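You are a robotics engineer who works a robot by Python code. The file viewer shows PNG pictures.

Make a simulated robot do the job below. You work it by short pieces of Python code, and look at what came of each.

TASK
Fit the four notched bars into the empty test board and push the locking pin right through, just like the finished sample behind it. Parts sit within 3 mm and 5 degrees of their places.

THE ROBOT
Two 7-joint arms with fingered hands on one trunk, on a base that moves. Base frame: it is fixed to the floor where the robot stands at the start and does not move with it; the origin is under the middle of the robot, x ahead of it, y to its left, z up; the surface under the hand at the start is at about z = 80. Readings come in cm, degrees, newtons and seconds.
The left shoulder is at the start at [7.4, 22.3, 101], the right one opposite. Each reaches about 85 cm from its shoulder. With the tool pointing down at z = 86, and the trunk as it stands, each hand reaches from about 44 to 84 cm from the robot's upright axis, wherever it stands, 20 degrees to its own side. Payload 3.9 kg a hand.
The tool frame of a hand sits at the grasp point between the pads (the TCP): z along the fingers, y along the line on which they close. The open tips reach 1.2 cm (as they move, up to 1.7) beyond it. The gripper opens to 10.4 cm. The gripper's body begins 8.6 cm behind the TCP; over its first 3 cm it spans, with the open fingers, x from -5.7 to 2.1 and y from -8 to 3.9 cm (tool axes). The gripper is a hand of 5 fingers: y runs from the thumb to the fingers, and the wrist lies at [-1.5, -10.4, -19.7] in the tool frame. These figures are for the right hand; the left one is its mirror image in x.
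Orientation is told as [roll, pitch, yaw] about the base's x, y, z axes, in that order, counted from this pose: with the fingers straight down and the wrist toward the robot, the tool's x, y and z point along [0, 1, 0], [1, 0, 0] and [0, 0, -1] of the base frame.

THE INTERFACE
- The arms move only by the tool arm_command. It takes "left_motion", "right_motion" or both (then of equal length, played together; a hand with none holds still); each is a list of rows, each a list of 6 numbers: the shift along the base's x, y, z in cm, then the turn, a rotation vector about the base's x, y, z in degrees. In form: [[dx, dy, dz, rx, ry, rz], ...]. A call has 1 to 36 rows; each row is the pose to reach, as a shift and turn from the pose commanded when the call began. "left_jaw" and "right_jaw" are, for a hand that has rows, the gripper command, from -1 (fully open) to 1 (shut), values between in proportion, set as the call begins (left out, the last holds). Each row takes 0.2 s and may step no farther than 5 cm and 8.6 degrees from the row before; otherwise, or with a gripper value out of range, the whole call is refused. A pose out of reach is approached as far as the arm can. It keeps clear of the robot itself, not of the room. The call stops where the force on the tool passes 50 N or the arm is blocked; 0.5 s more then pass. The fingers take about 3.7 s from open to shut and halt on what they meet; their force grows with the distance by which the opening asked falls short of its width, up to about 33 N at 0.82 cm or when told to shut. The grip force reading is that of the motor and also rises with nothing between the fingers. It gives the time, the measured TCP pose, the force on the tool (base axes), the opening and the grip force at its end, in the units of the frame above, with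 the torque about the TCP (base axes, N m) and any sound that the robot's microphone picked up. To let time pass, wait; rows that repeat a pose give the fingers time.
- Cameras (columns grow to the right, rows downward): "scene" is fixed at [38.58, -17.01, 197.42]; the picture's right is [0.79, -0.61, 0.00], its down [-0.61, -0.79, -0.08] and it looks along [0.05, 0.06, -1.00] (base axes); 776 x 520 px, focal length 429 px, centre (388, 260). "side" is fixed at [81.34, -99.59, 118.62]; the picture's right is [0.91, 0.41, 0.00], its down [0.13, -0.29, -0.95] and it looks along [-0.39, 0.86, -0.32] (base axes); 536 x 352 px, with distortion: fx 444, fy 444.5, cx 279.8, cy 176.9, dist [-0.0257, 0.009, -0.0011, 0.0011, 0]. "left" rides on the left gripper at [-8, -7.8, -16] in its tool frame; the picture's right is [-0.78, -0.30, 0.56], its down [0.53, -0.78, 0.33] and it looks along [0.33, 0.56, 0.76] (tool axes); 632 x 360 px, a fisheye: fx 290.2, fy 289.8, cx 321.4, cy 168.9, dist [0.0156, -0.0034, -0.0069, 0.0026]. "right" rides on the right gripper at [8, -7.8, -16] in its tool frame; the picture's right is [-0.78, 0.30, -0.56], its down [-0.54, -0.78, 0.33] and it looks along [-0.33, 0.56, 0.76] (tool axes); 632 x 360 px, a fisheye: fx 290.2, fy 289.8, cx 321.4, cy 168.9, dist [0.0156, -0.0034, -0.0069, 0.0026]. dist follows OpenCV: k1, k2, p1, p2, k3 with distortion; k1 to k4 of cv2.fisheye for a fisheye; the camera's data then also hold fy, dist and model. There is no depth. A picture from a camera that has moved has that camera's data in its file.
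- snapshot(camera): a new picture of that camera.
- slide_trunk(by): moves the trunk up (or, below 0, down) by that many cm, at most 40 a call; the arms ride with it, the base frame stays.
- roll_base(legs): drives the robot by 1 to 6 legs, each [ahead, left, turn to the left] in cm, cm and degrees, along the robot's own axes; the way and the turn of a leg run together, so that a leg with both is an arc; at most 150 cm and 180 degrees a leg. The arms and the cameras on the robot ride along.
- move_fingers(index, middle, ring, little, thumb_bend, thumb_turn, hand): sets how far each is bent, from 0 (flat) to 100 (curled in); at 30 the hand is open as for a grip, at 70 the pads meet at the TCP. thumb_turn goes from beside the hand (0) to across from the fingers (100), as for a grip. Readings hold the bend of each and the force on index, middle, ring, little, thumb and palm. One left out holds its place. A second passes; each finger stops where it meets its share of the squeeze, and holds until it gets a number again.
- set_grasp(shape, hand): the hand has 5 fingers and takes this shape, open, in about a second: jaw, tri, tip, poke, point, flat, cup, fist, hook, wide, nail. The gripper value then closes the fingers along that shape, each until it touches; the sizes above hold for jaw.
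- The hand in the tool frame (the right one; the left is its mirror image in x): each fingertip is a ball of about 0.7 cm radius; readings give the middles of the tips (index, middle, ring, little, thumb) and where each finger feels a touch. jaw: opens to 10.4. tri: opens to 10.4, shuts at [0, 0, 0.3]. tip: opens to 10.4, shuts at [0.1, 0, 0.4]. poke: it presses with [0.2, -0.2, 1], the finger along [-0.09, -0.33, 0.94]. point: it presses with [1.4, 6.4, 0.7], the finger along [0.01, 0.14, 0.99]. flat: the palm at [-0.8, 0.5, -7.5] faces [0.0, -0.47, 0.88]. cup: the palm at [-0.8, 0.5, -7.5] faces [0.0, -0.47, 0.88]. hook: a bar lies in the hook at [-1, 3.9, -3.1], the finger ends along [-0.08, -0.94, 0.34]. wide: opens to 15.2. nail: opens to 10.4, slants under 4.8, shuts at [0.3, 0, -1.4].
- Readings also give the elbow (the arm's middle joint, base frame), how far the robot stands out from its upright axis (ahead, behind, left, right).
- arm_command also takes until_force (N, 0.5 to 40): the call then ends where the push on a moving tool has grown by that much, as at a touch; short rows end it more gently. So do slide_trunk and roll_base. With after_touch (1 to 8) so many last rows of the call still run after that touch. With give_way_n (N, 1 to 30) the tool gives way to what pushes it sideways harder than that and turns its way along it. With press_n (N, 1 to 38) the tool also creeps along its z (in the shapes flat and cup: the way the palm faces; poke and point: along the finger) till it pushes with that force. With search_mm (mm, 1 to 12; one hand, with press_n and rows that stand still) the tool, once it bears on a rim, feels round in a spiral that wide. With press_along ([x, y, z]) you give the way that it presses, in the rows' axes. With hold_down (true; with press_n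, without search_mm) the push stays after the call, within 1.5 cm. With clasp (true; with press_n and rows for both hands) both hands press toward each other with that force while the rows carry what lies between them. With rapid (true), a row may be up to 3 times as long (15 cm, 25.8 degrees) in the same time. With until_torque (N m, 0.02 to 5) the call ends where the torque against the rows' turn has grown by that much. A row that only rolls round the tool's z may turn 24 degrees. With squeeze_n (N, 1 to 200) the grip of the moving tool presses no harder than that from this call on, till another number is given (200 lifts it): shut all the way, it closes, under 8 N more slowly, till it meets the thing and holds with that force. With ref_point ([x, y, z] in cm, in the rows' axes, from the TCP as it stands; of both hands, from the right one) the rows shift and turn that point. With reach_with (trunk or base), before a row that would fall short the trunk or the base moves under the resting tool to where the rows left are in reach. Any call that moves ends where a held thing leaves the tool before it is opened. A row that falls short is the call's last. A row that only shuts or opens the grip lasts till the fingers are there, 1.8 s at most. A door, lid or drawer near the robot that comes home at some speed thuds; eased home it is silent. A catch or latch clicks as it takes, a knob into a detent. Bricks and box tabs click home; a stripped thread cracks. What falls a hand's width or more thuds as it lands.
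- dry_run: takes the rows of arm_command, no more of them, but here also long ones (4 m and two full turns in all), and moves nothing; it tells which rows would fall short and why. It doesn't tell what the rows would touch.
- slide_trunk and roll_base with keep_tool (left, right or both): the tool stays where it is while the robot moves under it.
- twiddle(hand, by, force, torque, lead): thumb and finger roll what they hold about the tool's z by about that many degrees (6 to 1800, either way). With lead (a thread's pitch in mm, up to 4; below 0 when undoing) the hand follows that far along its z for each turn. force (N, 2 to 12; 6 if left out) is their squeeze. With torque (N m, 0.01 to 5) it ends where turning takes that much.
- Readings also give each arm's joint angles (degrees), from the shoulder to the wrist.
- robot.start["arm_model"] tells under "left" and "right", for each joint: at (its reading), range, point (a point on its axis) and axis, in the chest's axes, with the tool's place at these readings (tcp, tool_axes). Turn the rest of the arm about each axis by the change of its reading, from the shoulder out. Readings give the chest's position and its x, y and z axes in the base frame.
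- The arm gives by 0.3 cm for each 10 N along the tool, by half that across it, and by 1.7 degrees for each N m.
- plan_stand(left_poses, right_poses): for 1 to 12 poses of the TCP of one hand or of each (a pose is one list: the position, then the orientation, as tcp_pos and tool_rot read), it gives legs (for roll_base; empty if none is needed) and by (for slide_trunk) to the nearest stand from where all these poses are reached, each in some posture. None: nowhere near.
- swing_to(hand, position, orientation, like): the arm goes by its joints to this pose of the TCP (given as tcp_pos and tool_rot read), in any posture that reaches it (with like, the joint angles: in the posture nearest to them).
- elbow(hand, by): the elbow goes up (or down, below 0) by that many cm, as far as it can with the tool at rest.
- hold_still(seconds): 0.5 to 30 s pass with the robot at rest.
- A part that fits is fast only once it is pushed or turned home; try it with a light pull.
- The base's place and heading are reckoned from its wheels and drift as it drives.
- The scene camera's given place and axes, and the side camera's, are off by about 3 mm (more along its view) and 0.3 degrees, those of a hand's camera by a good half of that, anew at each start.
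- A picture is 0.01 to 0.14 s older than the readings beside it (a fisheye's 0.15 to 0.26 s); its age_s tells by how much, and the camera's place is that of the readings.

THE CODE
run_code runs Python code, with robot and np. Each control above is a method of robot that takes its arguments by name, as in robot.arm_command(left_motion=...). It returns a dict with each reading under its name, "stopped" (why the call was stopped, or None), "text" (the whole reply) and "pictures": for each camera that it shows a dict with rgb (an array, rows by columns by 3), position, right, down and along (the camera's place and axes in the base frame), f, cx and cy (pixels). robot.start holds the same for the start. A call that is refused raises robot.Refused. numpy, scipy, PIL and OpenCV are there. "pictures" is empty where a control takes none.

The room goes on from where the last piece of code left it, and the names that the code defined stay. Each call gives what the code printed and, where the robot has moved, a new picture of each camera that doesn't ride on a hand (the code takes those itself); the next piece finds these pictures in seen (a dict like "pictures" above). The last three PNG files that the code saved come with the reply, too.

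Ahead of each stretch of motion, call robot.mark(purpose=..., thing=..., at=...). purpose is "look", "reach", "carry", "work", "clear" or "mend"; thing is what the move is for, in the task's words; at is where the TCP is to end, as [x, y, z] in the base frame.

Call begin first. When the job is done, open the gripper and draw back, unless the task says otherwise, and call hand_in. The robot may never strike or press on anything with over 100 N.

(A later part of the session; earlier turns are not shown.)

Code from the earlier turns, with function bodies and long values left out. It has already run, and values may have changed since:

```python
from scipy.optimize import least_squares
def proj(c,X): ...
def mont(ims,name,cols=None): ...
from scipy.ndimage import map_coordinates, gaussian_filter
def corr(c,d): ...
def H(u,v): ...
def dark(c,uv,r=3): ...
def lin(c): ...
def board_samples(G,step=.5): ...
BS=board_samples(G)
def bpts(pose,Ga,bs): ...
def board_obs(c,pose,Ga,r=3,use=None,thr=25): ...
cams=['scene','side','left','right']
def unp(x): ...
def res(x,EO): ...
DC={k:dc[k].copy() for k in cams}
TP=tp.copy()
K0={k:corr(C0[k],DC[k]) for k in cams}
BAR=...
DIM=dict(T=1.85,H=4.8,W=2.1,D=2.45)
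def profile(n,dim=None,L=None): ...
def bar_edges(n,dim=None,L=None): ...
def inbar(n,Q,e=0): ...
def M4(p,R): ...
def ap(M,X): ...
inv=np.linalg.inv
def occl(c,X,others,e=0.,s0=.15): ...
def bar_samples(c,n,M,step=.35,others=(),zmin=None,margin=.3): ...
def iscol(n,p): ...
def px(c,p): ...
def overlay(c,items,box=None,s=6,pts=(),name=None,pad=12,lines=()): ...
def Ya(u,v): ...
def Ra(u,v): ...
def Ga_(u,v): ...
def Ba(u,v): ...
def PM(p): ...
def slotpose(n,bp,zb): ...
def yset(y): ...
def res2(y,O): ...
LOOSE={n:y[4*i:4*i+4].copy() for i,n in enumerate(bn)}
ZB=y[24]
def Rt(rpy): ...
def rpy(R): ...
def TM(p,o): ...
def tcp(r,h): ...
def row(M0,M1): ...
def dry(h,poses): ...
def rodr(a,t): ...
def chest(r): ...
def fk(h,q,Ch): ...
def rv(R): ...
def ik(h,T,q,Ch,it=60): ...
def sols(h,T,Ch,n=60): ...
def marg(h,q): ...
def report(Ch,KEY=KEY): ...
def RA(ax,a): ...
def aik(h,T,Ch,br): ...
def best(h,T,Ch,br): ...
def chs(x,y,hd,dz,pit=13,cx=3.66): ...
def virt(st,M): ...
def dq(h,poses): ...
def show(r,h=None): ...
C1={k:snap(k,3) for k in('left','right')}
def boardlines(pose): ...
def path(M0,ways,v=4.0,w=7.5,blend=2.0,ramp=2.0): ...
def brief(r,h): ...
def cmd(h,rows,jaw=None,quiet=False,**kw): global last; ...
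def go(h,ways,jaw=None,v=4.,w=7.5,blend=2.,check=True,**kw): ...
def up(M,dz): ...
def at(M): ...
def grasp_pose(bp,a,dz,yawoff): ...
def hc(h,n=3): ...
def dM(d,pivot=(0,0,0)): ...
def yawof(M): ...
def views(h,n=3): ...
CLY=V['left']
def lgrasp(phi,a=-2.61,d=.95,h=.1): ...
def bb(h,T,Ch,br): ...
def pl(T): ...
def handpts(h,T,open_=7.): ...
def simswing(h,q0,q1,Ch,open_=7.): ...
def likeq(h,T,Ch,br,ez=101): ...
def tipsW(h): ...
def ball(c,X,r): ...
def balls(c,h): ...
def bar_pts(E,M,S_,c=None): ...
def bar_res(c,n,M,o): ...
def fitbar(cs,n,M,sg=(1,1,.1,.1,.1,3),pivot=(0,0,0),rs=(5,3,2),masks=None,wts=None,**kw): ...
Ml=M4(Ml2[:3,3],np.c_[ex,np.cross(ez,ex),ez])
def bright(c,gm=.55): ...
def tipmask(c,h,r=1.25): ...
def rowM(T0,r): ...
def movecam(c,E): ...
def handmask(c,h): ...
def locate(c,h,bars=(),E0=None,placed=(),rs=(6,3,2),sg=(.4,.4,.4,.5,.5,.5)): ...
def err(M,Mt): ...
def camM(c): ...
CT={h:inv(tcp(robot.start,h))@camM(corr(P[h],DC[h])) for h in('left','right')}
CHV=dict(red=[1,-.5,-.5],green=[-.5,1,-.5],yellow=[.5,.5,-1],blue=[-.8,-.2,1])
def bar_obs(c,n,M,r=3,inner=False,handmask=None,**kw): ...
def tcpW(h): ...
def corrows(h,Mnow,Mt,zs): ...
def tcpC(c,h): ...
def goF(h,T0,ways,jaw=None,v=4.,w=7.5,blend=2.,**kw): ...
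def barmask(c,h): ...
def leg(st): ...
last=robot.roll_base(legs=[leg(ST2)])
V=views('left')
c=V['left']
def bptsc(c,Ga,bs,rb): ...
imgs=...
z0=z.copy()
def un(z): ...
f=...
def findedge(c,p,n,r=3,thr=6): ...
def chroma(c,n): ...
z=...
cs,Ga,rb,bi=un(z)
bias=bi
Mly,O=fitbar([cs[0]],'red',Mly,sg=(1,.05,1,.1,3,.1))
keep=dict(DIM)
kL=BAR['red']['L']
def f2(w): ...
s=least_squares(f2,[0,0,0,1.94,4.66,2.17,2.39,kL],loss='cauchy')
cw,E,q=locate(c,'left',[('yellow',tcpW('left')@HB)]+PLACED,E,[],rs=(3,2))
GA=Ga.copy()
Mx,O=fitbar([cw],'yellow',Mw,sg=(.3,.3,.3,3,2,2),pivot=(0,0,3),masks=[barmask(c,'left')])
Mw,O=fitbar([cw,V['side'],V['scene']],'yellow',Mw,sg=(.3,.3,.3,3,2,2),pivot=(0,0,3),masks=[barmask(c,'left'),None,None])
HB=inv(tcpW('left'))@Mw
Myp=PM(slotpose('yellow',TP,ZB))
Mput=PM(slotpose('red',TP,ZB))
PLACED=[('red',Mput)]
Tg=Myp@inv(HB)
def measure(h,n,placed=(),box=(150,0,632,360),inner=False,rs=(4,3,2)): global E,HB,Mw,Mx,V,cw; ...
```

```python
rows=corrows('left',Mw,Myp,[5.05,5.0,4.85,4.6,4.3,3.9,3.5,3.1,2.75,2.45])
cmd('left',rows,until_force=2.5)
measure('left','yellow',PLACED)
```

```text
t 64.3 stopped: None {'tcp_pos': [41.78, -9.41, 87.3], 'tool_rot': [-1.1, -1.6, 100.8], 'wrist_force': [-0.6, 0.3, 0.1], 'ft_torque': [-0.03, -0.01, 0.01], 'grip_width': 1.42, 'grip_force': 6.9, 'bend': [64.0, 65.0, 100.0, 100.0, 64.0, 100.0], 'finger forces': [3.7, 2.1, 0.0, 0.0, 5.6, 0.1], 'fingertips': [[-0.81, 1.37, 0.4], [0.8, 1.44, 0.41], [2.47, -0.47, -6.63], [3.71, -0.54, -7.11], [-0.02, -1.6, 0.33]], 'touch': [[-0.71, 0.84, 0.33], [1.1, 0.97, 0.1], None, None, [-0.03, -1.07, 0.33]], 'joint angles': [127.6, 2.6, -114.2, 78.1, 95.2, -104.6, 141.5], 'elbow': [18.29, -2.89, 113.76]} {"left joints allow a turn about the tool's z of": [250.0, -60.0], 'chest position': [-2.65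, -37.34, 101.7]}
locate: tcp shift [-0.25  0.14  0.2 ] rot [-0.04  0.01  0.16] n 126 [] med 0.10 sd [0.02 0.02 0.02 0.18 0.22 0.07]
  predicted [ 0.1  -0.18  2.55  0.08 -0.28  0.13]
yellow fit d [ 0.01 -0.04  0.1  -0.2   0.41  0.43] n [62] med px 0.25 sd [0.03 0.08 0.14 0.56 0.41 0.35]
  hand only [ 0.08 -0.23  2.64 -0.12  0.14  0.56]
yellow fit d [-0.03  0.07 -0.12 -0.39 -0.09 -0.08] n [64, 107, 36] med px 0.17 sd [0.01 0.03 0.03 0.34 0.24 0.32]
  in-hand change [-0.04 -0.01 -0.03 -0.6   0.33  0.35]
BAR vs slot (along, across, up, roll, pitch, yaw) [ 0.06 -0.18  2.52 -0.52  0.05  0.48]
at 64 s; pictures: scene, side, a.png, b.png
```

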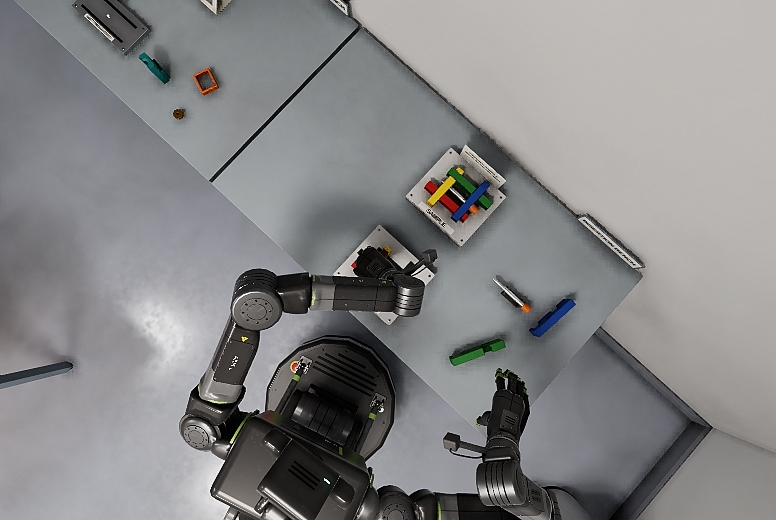

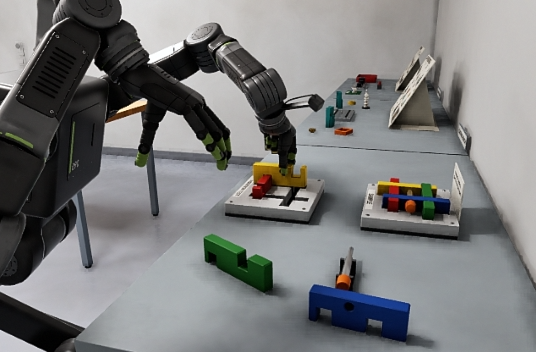

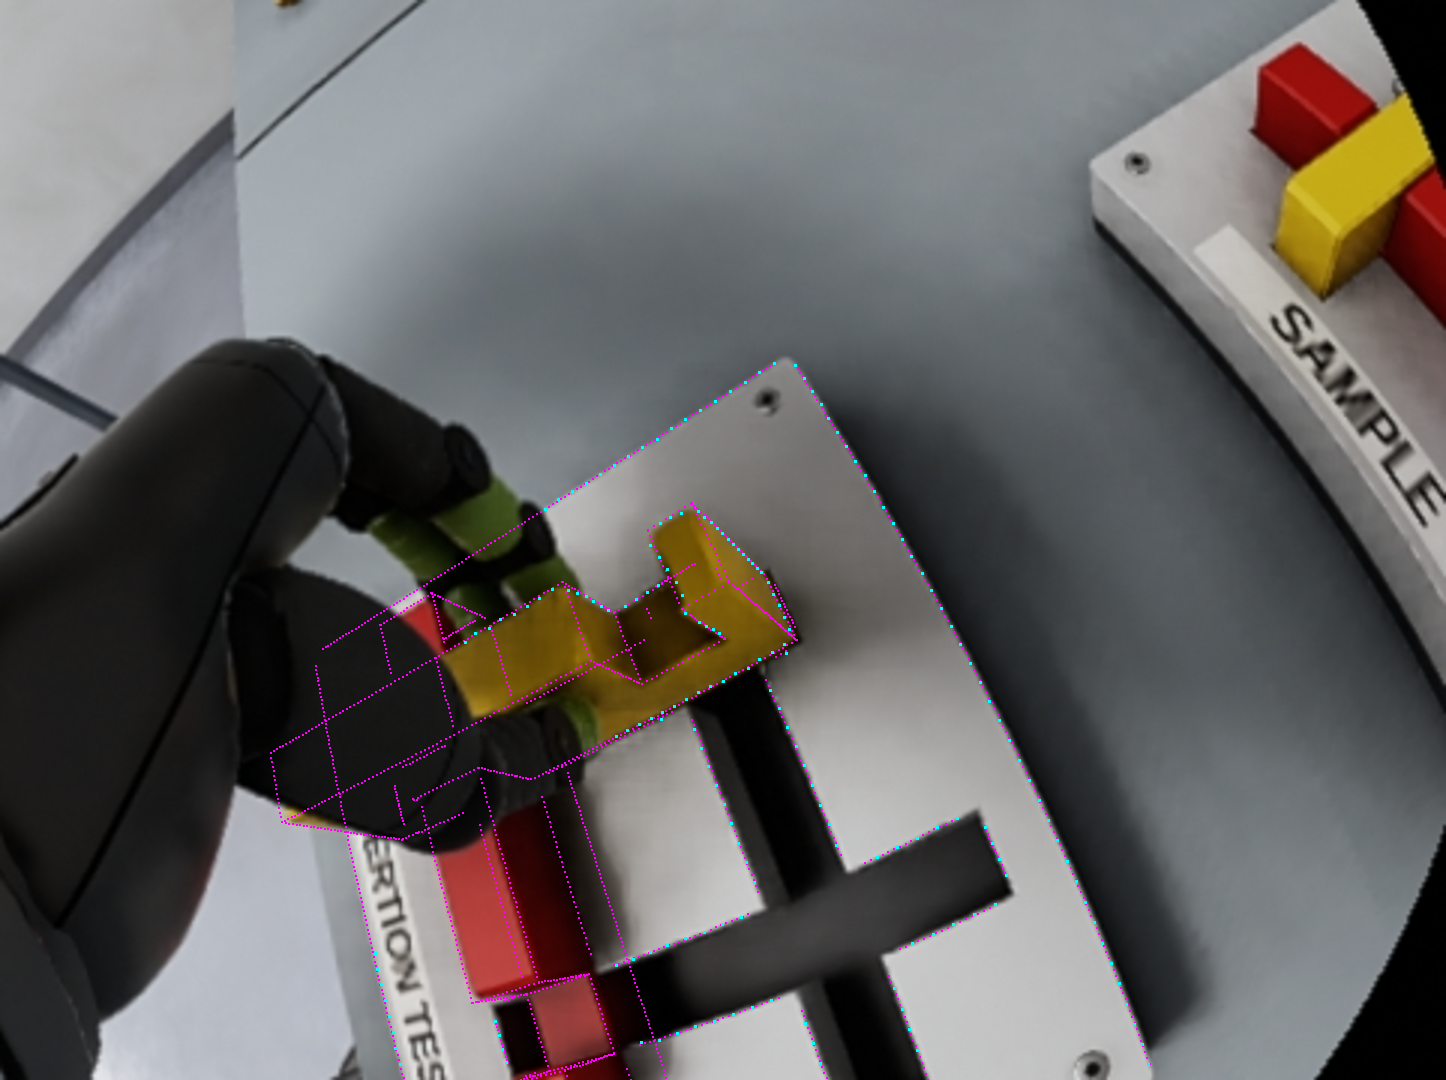

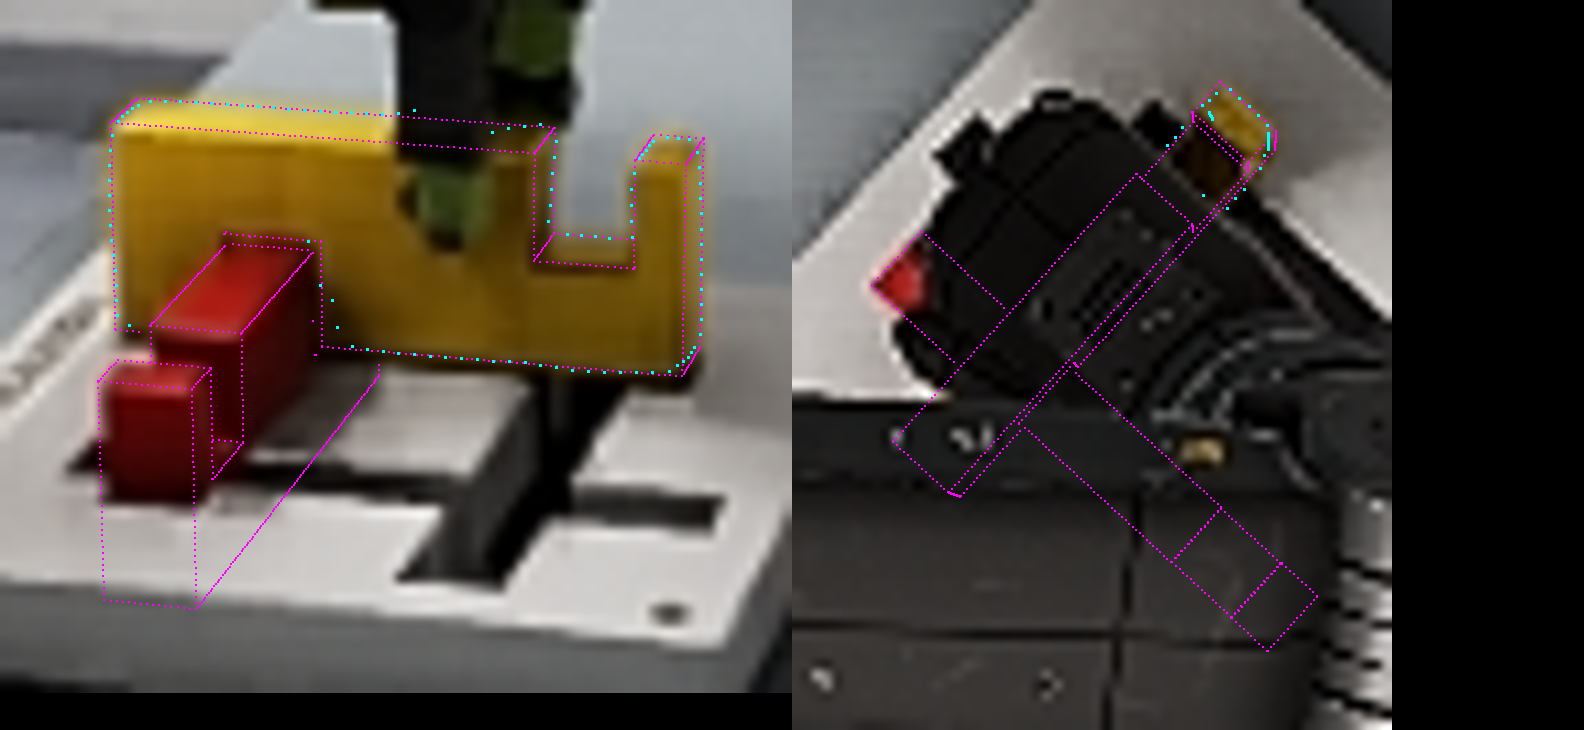

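```python
Mw=Myp@dM([.06,-.18,2.52,-.2,0,.3])
cmd('left',corrows('left',Mw,Myp,[2.45,2.35]),until_force=2.5,quiet=True)
measure('left','yellow',PLACED)
e=err(Mw,Myp)
if abs(e[0])<.15 and abs(e[1])<.15:
    e[3:]*=.5
    cmd('left',corrows('left',Myp@dM(e),Myp,[2.3,2.2,2.1,2.0,1.85,1.7,1.5,1.2,.9,.6,.35,.15,0,-.15,-.3]),until_force=2.5)
    measure('left','yellow',PLACED)
```

```text
locate: tcp shift [-0.26  0.04  0.15] rot [-0.2  -0.03  0.27] n 123 [] med 0.08 sd [0.01 0.01 0.02 0.18 0.2  0.07]
  predicted [-0.04 -0.08  2.36 -0.49  0.09  0.  ]
yellow fit d [ 0.02 -0.05  0.09  0.2  -0.1   0.01] n [61] med px 0.18 sd [0.03 0.08 0.14 0.55 0.36 0.33]
  hand only [-0.02 -0.12  2.44 -0.29 -0.02  0.01]
yellow fit d [-0.01  0.05 -0.07 -0.31  0.04 -0.11] n [63, 105, 37] med px 0.17 sd [0.01 0.03 0.03 0.35 0.24 0.32]
  in-hand change [ 0.01 -0.01  0.01 -0.11 -0.06 -0.1 ]
BAR vs slot (along, across, up, roll, pitch, yaw) [-0.04 -0.09  2.37 -0.6   0.03 -0.09]
t 68.7 stopped: stopped in row 15 (left hand): the force on the tool changed by as much as was asked; the commanded pose now lies on the row's line, as far along as the tool got {'tcp_pos': [41.84, -9.04, 84.83], 'tool_rot': [-1.0, -1.6, 100.2], 'wrist_force': [-0.6, -0.5, 0.8], 'ft_torque': [0.0, 0.03, 0.02], 'grip_width': 1.41, 'grip_force': 6.7, 'bend': [64.0, 65.0, 100.0, 100.0, 64.0, 100.0], 'finger forces': [4.0, 2.0, 0.0, 0.0, 6.1, 0.0], 'fingertips': [[-0.81, 1.37, 0.4], [0.85, 1.26, 0.38], [2.47, -0.47, -6.63], [3.71, -0.54, -7.11], [-0.02, -1.6, 0.33]], 'touch': [[-0.84, 0.96, 0.35], [1.17, 0.93, 0.13], None, None, [-0.02, -1.15, 0.22]], 'joint angles': [125.1, 2.9, -115.1, 79.1, 93.2, -102.9, 142.8], 'elbow': [18.6, -2.27, 112.26]} {"left joints allow a turn about the tool's z of": [280.0, -50.0], 'chest position':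 [-2.67, -37.35, 101.7], 'stopped in row 15 (left hand)': "the force on the tool changed by as much as was asked; the commanded pose now lies on the row's line, as far along as the tool got"}
locate: tcp shift [-0.21  0.01  0.25] rot [-0.1   0.27  0.29] n 123 [] med 0.09 sd [0.01 0.01 0.02 0.17 0.18 0.07]
  predicted [ 0.06  0.03  0.   -0.53  0.27 -0.08]
yellow fit d [-0.02 -0.04  0.07  0.5  -0.48  0.16] n [34] med px 0.22 sd [0.03 0.07 0.12 0.78 0.62 0.48]
  hand only [ 0.06  0.01  0.07 -0.03 -0.21  0.08]
yellow fit d [ 0.   -0.01  0.03  0.26  0.29  0.02] n [34, 62, 24] med px 0.18 sd [0.02 0.04 0.04 0.72 0.38 0.44]
  in-hand change [-0.01 -0.01  0.1   0.76 -0.19  0.18]
BAR vs slot (along, across, up, roll, pitch, yaw) [0.05 0.02 0.1  0.23 0.08 0.1 ]
at 69 s; pictures: scene, side, a.png, b.png
```

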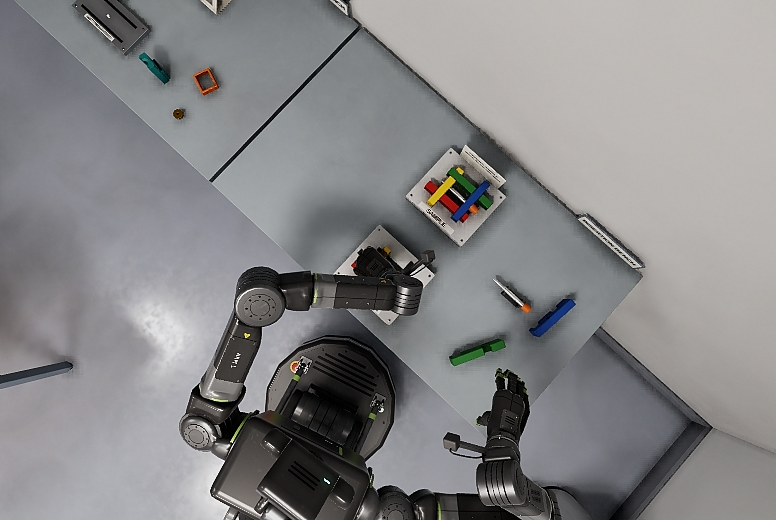

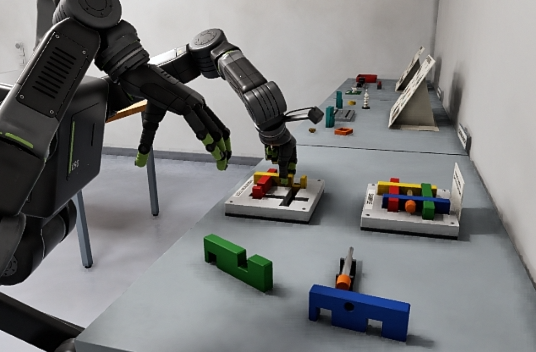

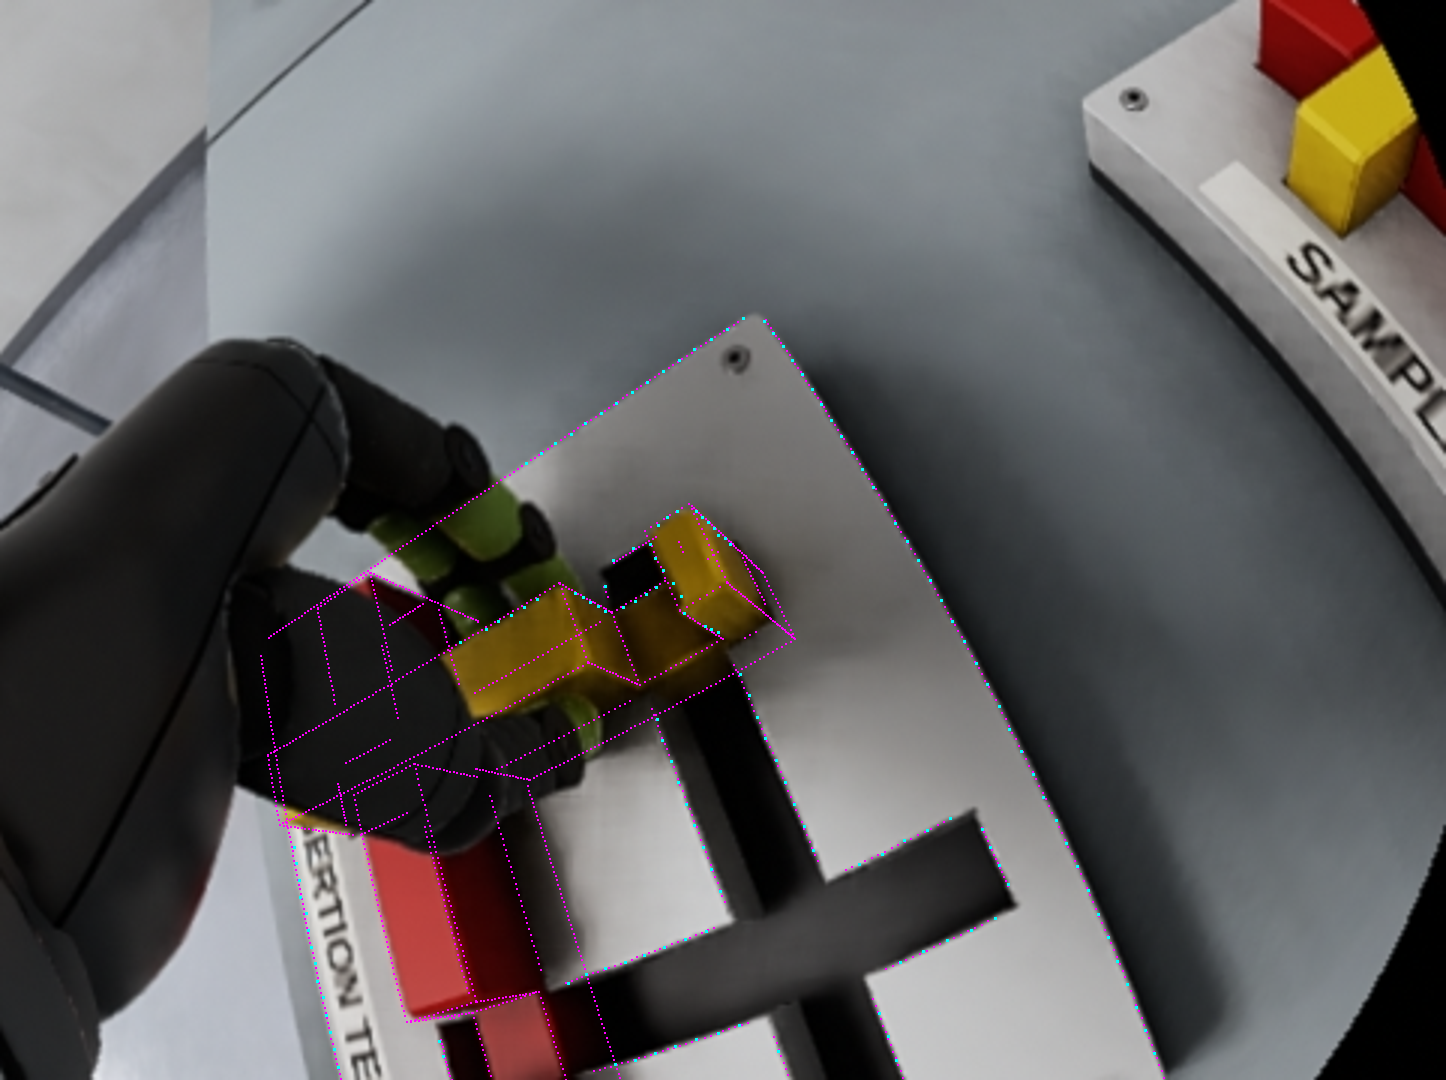

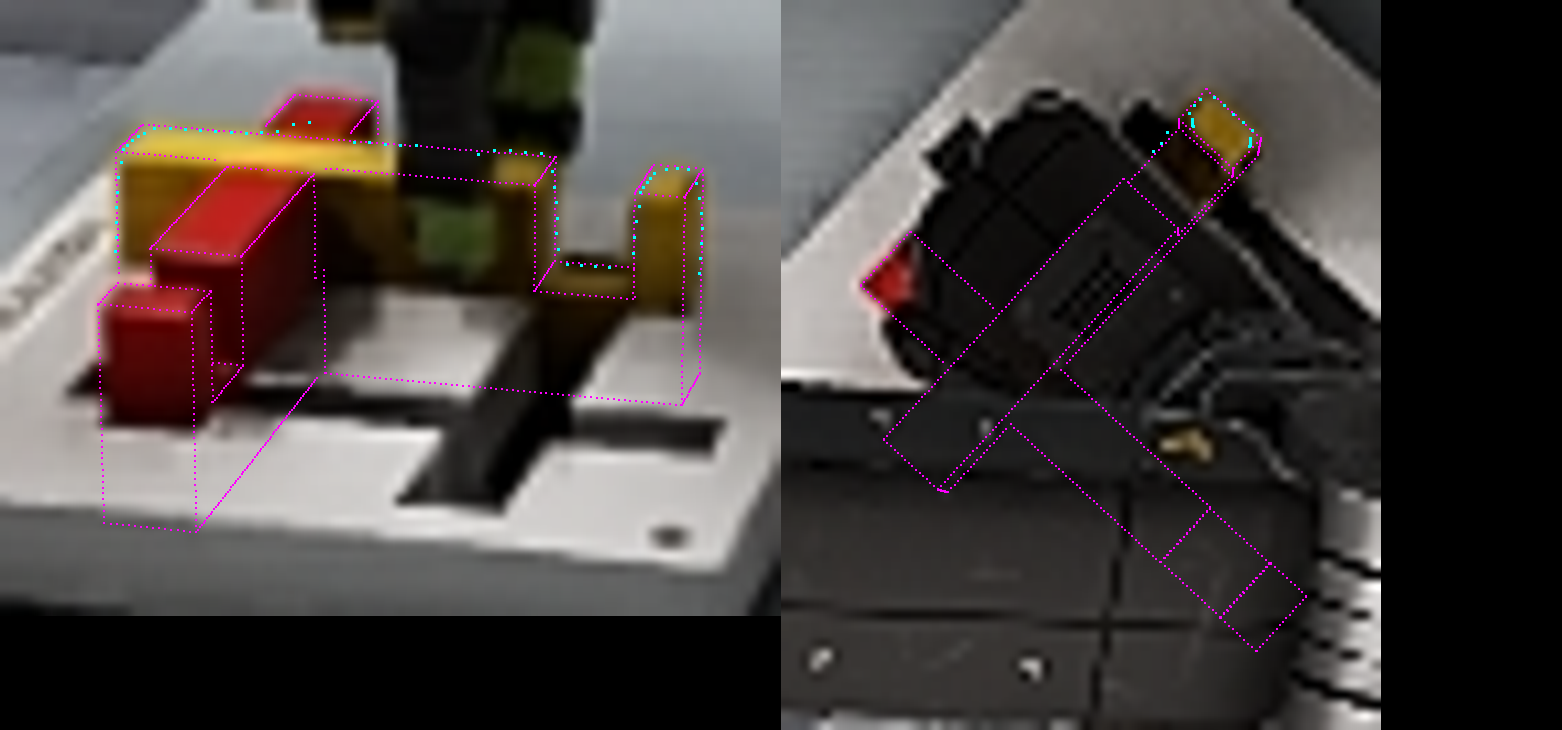

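```python
T0=tcp(last,'left');Tk=TM([38,12,100],[0,0,-15])
ck=movecam(V['left'],Tk@inv(tcpC(V['left'],'left')));print(proj(ck,[[41.5,-13,85],[44,-27,85],[47,-20,85]]))
robot.mark(purpose='clear',thing='yellow notched bar',at=at(Tk))
cmd('left',[[0]*6]*2,jaw=.4,quiet=True);print(last['left_grip_width'],last['left_finger forces'])
assert max(last['left_finger forces'])<2
go('left',[up(T0,6),Tk])
PLACED=[('red',Mput),('yellow',Myp)]
Gg=grasp_pose(LOOSE['green'],1.0,-1.1,-90);Tp=up(Gg,12);Ch=chest(last)
q1=likeq('right',Tp,Ch,-1,103);print(pl(Tp),q1,last['right_joint angles']);simswing('right',last['right_joint angles'],q1,Ch)
```

```text
[[519.62  71.88]
 [550.81   2.85]
 [511.66  21.53]]
3.17 [0.0, 0.1, 0.1, 0.0, 0.1, 0.0]
t 74.6 stopped: None {'tcp_pos': [38.1, 11.9, 99.95], 'tool_rot': [-0.2, -0.4, -14.7], 'wrist_force': [-0.5, -0.1, -0.6], 'ft_torque': [0.03, 0.01, 0.01], 'grip_width': 3.17, 'grip_force': 0.1, 'bend': [58.0, 58.0, 95.0, 96.0, 58.0, 100.0], 'finger forces': [0.1, 0.0, 0.1, 0.1, 0.0, 0.0], 'fingertips': [[-0.93, 2.29, 0.43], [0.77, 2.2, 0.45], [2.49, -0.63, -5.53], [3.69, -0.83, -6.19], [-0.05, -2.37, 0.28]], 'joint angles': [127.9, 49.7, -95.2, 75.7, 111.0, -70.6, -13.4], 'elbow': [-0.7, 14.97, 110.27]} {"left joints allow a turn about the tool's z of": [60.0, -150.0], 'chest position': [-2.77, -37.33, 101.69]}
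[47.43538327881155, -43.91877206743366, 95.91796397030232, 0.0, 0.0, 71.86231016358614] [112.09  74.04 -72.   112.49 106.16 -76.68  -4.27] [85.9, 67.8, -21.4, 129.0, -94.1, 113.9, -131.0]
0.0 [ 43. -50. 101.] z axis [-0. -0. -1.] low 99.5 wrist [ 34. -56. 120.] cam [ 33. -43. 115.]
0.1 [ 36. -42. 102.] z axis [-0.32  0.3  -0.9 ] low 98.0 wrist [ 35. -55. 120.] cam [ 31. -42. 120.]
0.2 [ 30. -37. 108.] z axis [-0.68  0.49 -0.54] low 100.9 wrist [ 36. -55. 120.] cam [ 33. -43. 125.]
0.3 [ 26. -35. 117.] z axis [-0.84  0.54  0.02] low 108.7 wrist [ 37. -54. 120.] cam [ 38. -44. 128.]
0.4 [ 29. -35. 127.] z axis [-0.64  0.5   0.58] low 111.8 wrist [ 39. -54. 119.] cam [ 44. -45. 128.]
0.5 [ 37. -36. 132.] z axis [-0.13  0.42  0.9 ] low 117.3 wrist [ 40. -54. 119.] cam [ 50. -45. 123.]
0.6 [ 48. -37. 131.] z axis [0.48 0.35 0.8 ] low 113.9 wrist [ 41. -54. 118.] cam [ 51. -45. 116.]
0.7 [ 56. -38. 124.] z axis [0.9  0.3  0.33] low 108.1 wrist [ 42. -54. 118.] cam [ 49. -45. 109.]
0.8 [ 59. -39. 113.] z axis [ 0.92  0.24 -0.3 ] low 106.5 wrist [ 43. -54. 117.] cam [ 44. -45. 106.]
0.9 [ 56. -41. 102.] z axis [ 0.56  0.14 -0.81] low 98.4 wrist [ 44. -54. 117.] cam [ 39. -46. 107.]
1.0 [ 47. -44.  96.] z axis [ 0. -0. -1.] low 94.9 wrist [ 46. -54. 116.] cam [ 36. -47. 110.]
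at 75 s; pictures: scene, side
```

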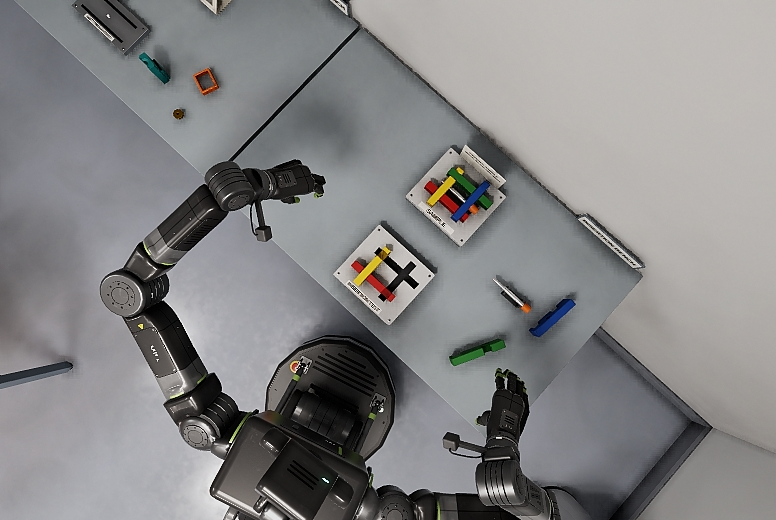

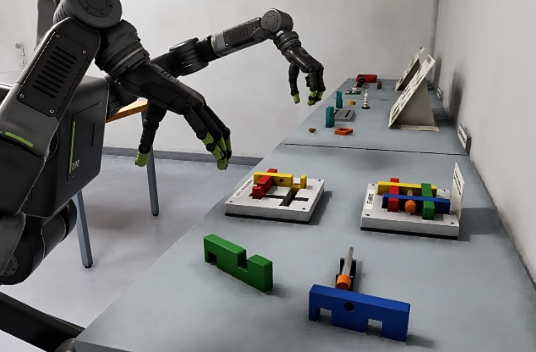

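```python
robot.mark(purpose='reach',thing='green notched bar',at=at(Gg))
try:
    last=robot.swing_to(hand='right',position=pl(Tp)[:3],orientation=pl(Tp)[3:],like=[float(v) for v in q1]);brief(last,'right')
    last=robot.set_grasp(shape='tri',hand='right');brief(last,'right')
    V=views('right');c=V['right']
    Mg,O=fitbar([c],'green',PM(LOOSE['green']),sg=(1,1,.3,.5,.5,2),rs=(8,5,3,2),masks=[handmask(c,'right')])
    overlay(c,[('green',Mg),('blue',PM(LOOSE['blue']))],box=(0,0,482,360),s=3,pts=O[0][1],lines=[boardlines(TP)],name='a.png')
except robot.Refused as e: print('refused',e)
```

```text
t 82.7 stopped: None {'tcp_pos': [47.42, -44.0, 95.99], 'tool_rot': [0.0, -0.1, 71.9], 'wrist_force': [-0.5, 0.5, -0.2], 'ft_torque': [0.02, -0.04, -0.02], 'grip_width': 10.38, 'grip_force': 0.0, 'bend': [30.0, 30.0, 30.0, 30.0, 30.0, 97.0], 'finger forces': [0.1, 0.1, 0.0, 0.1, 0.1, 0.0], 'fingertips': [[0.56, 5.74, 0.33], [-1.09, 5.91, 0.34], [-2.73, 5.88, -0.05], [-4.31, 5.7, -1.88], [0.01, -5.89, 0.19]], 'joint angles': [110.0, 74.1, -69.3, 113.0, 105.7, -77.3, -3.8], 'elbow': [32.77, -79.05, 102.93]} {'chest position': [-2.77, -37.34, 101.7]}
t 83.6 stopped: None {'tcp_pos': [47.43, -43.99, 95.99], 'tool_rot': [0.0, -0.1, 71.9], 'wrist_force': [0.1, 0.0, -0.3], 'ft_torque': [-0.03, 0.03, 0.01], 'grip_width': 10.23, 'grip_force': 0.1, 'bend': [31.0, 30.0, 93.0, 92.0, 30.0, 97.0], 'finger forces': [0.0, 0.0, 0.0, 0.0, 0.0, 0.1], 'fingertips': [[0.86, 5.84, 0.32], [-0.88, 5.95, 0.39], [-2.54, -0.65, -5.34], [-3.66, -0.87, -5.51], [0.01, -5.89, 0.19]], 'joint angles': [110.0, 74.1, -69.3, 113.0, 105.7, -77.3, -3.8], 'elbow': [32.77, -79.05, 102.93]} {'chest position': [-2.77, -37.33, 101.7]}
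green fit d [ 0.14  0.44  0.13 -1.17  1.52 -0.58] n [99] med px 0.14 sd [0.02 0.03 0.13 0.3  0.56 0.2 ]
at 84 s; pictures: scene, side, a.png
```

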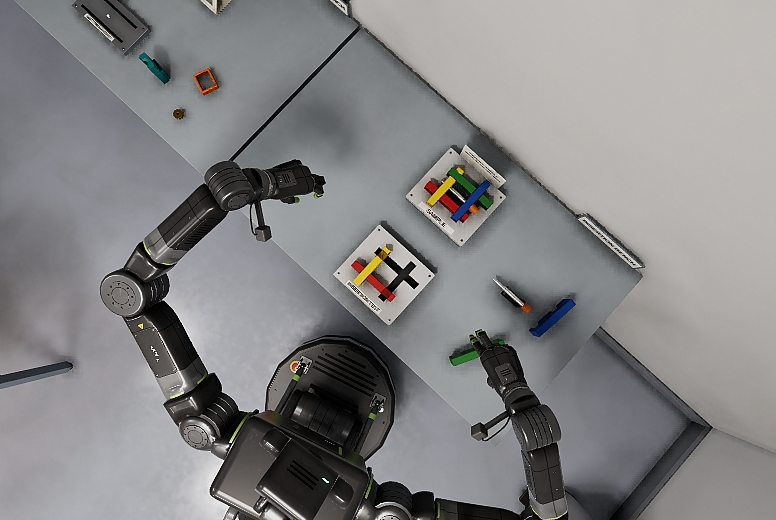

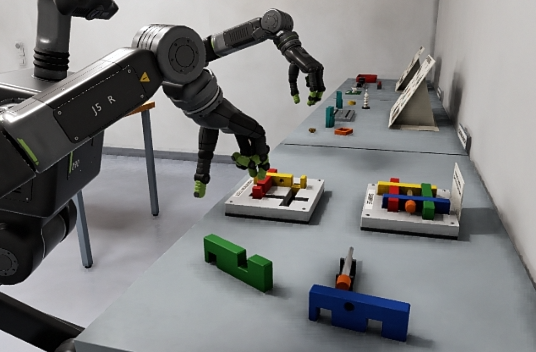

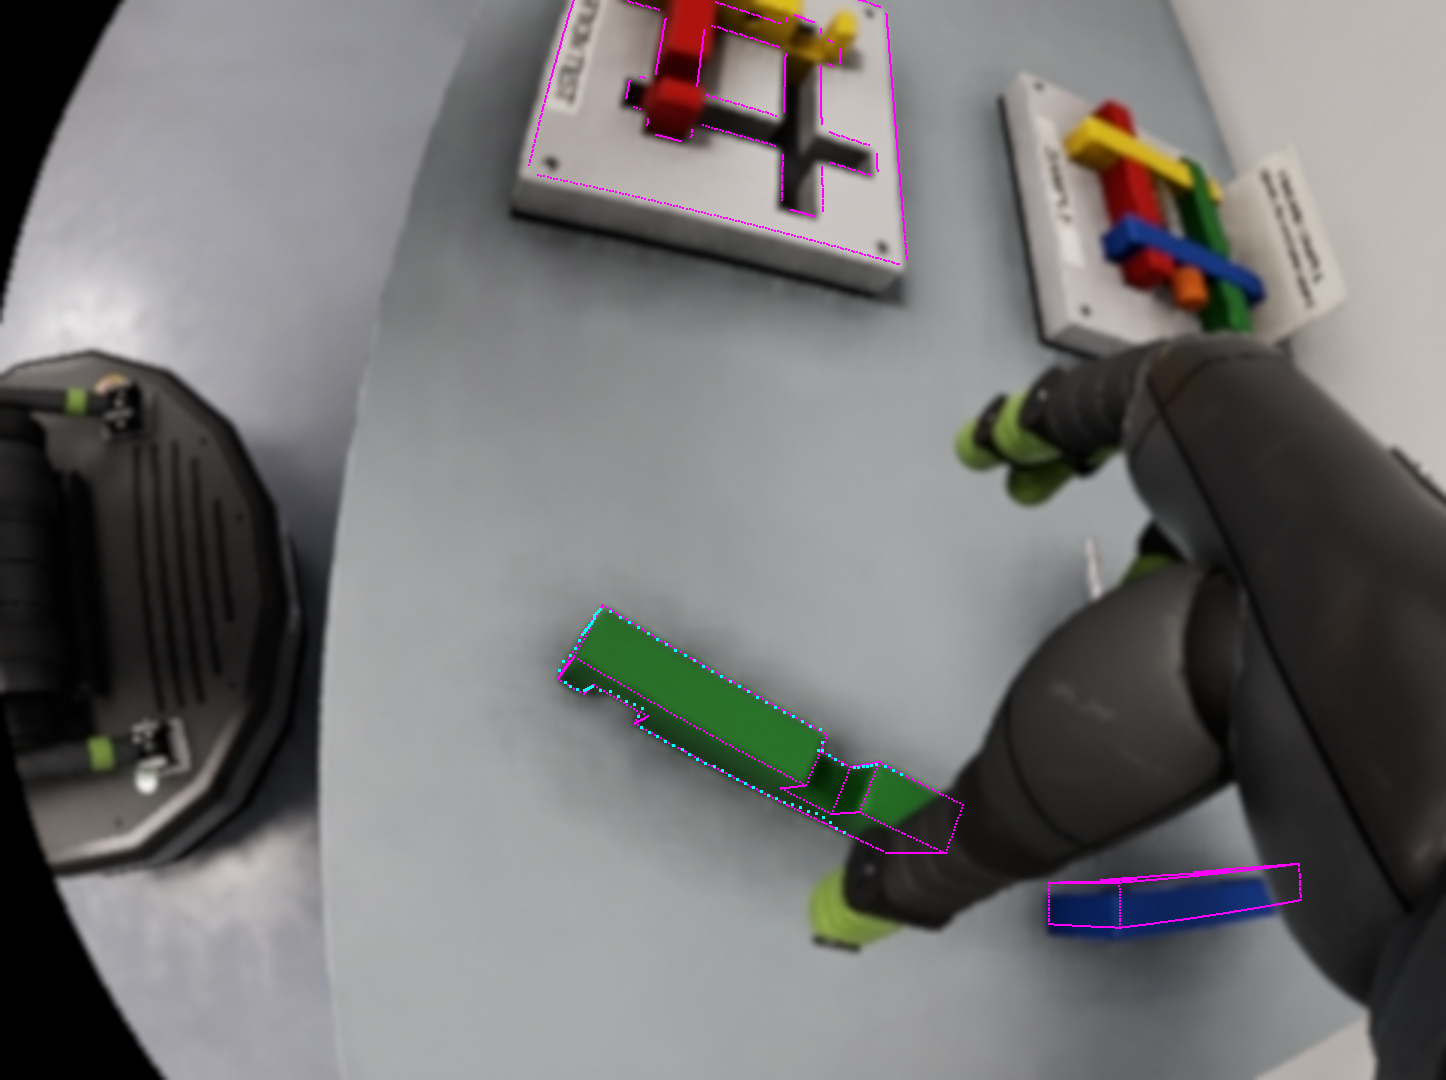

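```python
Gg=TM(ap(Mg,[.7,0,DIM['H']-1.1]),[0,-1.5,yawof(Mg)-90]);Gg[:3,3]+=Gg[:3,1]*.1;print(pl(Gg))
robot.mark(purpose='reach',thing='green notched bar',at=at(Gg))
goF('right',tcpC(c,'right'),[Gg],jaw=.35,v=1.6)
c=hc('right');M1,O=fitbar([c],'green',Mg,sg=(.3,.4,.3,1,1,1),pivot=(0,0,3),masks=[barmask(c,'right')],rs=(7,4,2));H1=inv(tcpC(c,'right'))@M1
print(ap(inv(H1),[0,0,0]))
a=overlay(c,[('green',M1)],s=900,pts=O[0][1],pad=30,name='a.png')
```

```text
[47.37717086394412, -44.32583232232141, 84.03000528601896, 1.2722218725854067e-14, -1.4999999999999958, 71.26660112572623]
t 85.9 stopped: None {'tcp_pos': [47.47, -44.07, 83.94], 'tool_rot': [0.1, -1.1, 71.4], 'wrist_force': [0.2, -0.2, 0.0], 'ft_torque': [0.01, -0.01, 0.0], 'grip_width': 3.42, 'grip_force': 0.0, 'bend': [57.0, 57.0, 95.0, 96.0, 57.0, 100.0], 'finger forces': [0.0, 0.0, 0.0, 0.0, 0.1, 0.0], 'fingertips': [[0.84, 2.46, 0.38], [-0.93, 2.33, 0.42], [-2.44, -0.7, -5.5], [-3.68, -0.78, -6.17], [-0.07, -2.57, 0.28]], 'joint angles': [94.4, 80.6, -75.2, 119.7, 96.8, -58.1, -7.7], 'elbow': [30.78, -81.18, 100.15]} {"right joints allow a turn about the tool's z of": [160.0, -180.0], 'chest position': [-2.78, -37.34, 101.7]}
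green fit d [ 0.05 -0.13 -0.1  -0.16 -1.32  0.19] n [65] med px 0.16 sd [0.02 0.07 0.13 0.51 0.39 0.26]
[ 0.74 -0.1   3.54]
at 86 s; pictures: scene, side, a.png
```

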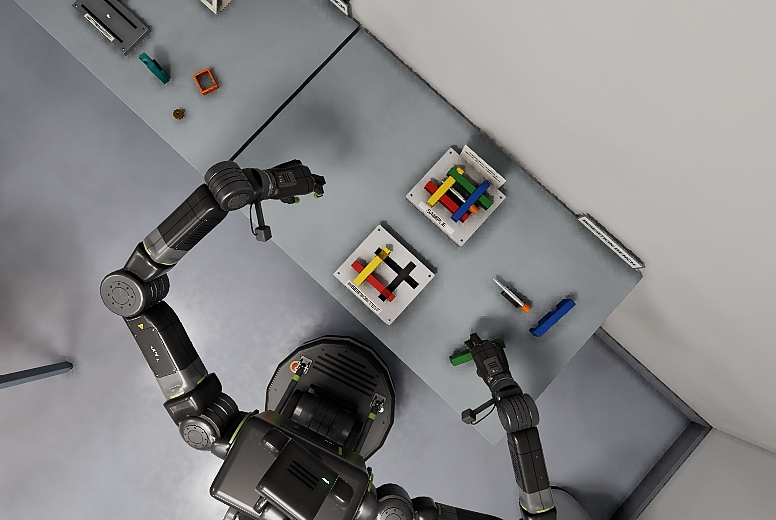

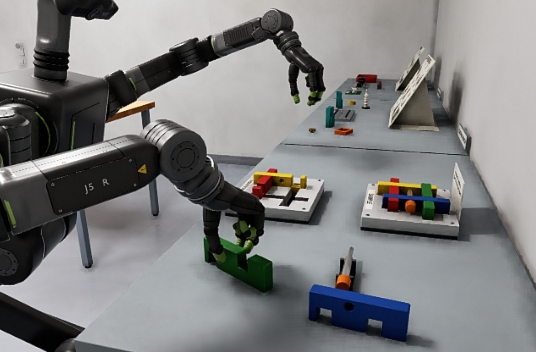

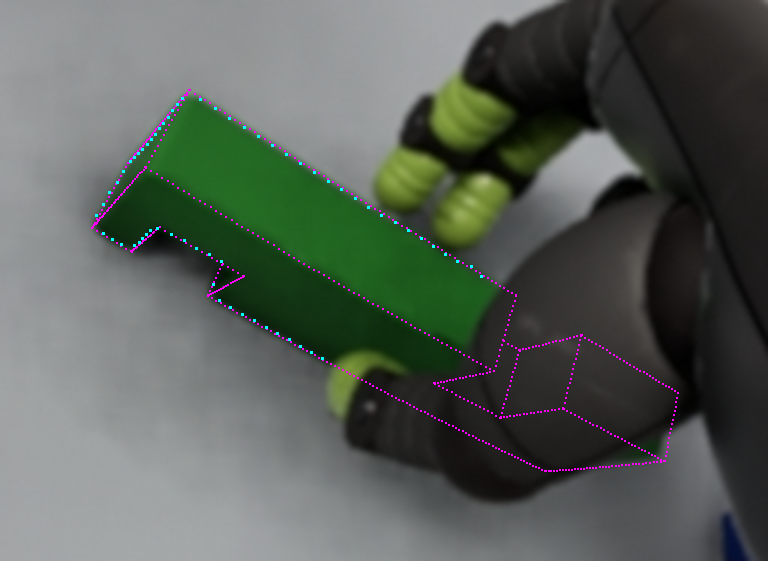

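```python
CHV['green']=[-1.,1.,0.]
cmd('right',[[0]*6]*3,jaw=1,squeeze_n=7)
assert 1.2<last['right_grip_width']<2.1
robot.mark(purpose='carry',thing='green notched bar',at=[45.1,-13.0,84.8])
cmd('right',[[0,0,z,0,0,0] for z in(.15,.4,.7)])
V=views('right');c=V['right'];M2,O=fitbar([c],'green',tcpC(c,'right')@H1,sg=(.3,.4,.2,4,1,3),pivot=(0,0,3),masks=[barmask(c,'right')],rs=(7,4,2))
HB=inv(tcpC(c,'right'))@M2
a=overlay(c,[('green',M2)],s=900,pts=O[0][1],pad=30,name='a.png')
```

```text
t 88.0 stopped: None {'tcp_pos': [47.48, -44.06, 83.94], 'tool_rot': [0.1, -1.1, 71.4], 'wrist_force': [-0.2, 0.0, 0.3], 'mean force': [0.21, 0.03, -0.03], 'ft_torque': [0.0, -0.01, -0.01], 'grip_width': 1.77, 'grip_force': 7.6, 'bend': [65.0, 65.0, 100.0, 100.0, 63.0, 100.0], 'finger forces': [2.9, 2.8, 0.0, 0.0, 5.9, 0.0], 'fingertips': [[0.94, 1.41, 0.41], [-0.89, 1.38, 0.38], [-2.44, -0.72, -6.34], [-3.53, -0.81, -6.74], [-0.02, -1.67, 0.36]], 'touch': [[0.89, 0.84, 0.23], [-0.85, 0.9, 0.3], None, None, [-0.01, -1.03, 0.3]], 'joint angles': [94.4, 80.6, -75.2, 119.7, 96.8, -58.1, -7.7], 'elbow': [30.78, -81.18, 100.15]} {"right joints allow a turn about the tool's z of": [160.0, -180.0], 'chest position': [-2.77, -37.34, 101.7]}
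t 88.9 stopped: None {'tcp_pos': [47.35, -44.12, 84.66], 'tool_rot': [0.1, -1.2, 71.4], 'wrist_force': [-0.3, -0.2, -1.0], 'ft_torque': [0.0, 0.01, 0.0], 'grip_width': 1.69, 'grip_force': 6.6, 'bend': [65.0, 65.0, 100.0, 100.0, 63.0, 100.0], 'finger forces': [3.1, 2.7, 0.0, 0.0, 5.8, 0.0], 'fingertips': [[0.94, 1.41, 0.41], [-0.89, 1.38, 0.38], [-2.53, -0.54, -6.55], [-3.63, -0.57, -6.99], [-0.02, -1.67, 0.36]], 'touch': [[0.9, 0.87, 0.41], [-0.95, 0.91, 0.27], None, None, [-0.04, -1.14, 0.29]], 'joint angles': [95.0, 80.6, -74.4, 119.7, 97.4, -59.1, -7.5], 'elbow': [30.7, -80.92, 100.45]} {"right joints allow a turn about the tool's z of": [160.0, -180.0], 'chest position': [-2.77, -37.34, 101.7]}
green fit d [ 0.02  0.01 -0.06 -0.35 -1.72  0.12] n [64] med px 0.13 sd [0.02 0.07 0.13 0.51 0.38 0.28]
at 89 s; pictures: scene, side, a.png
```

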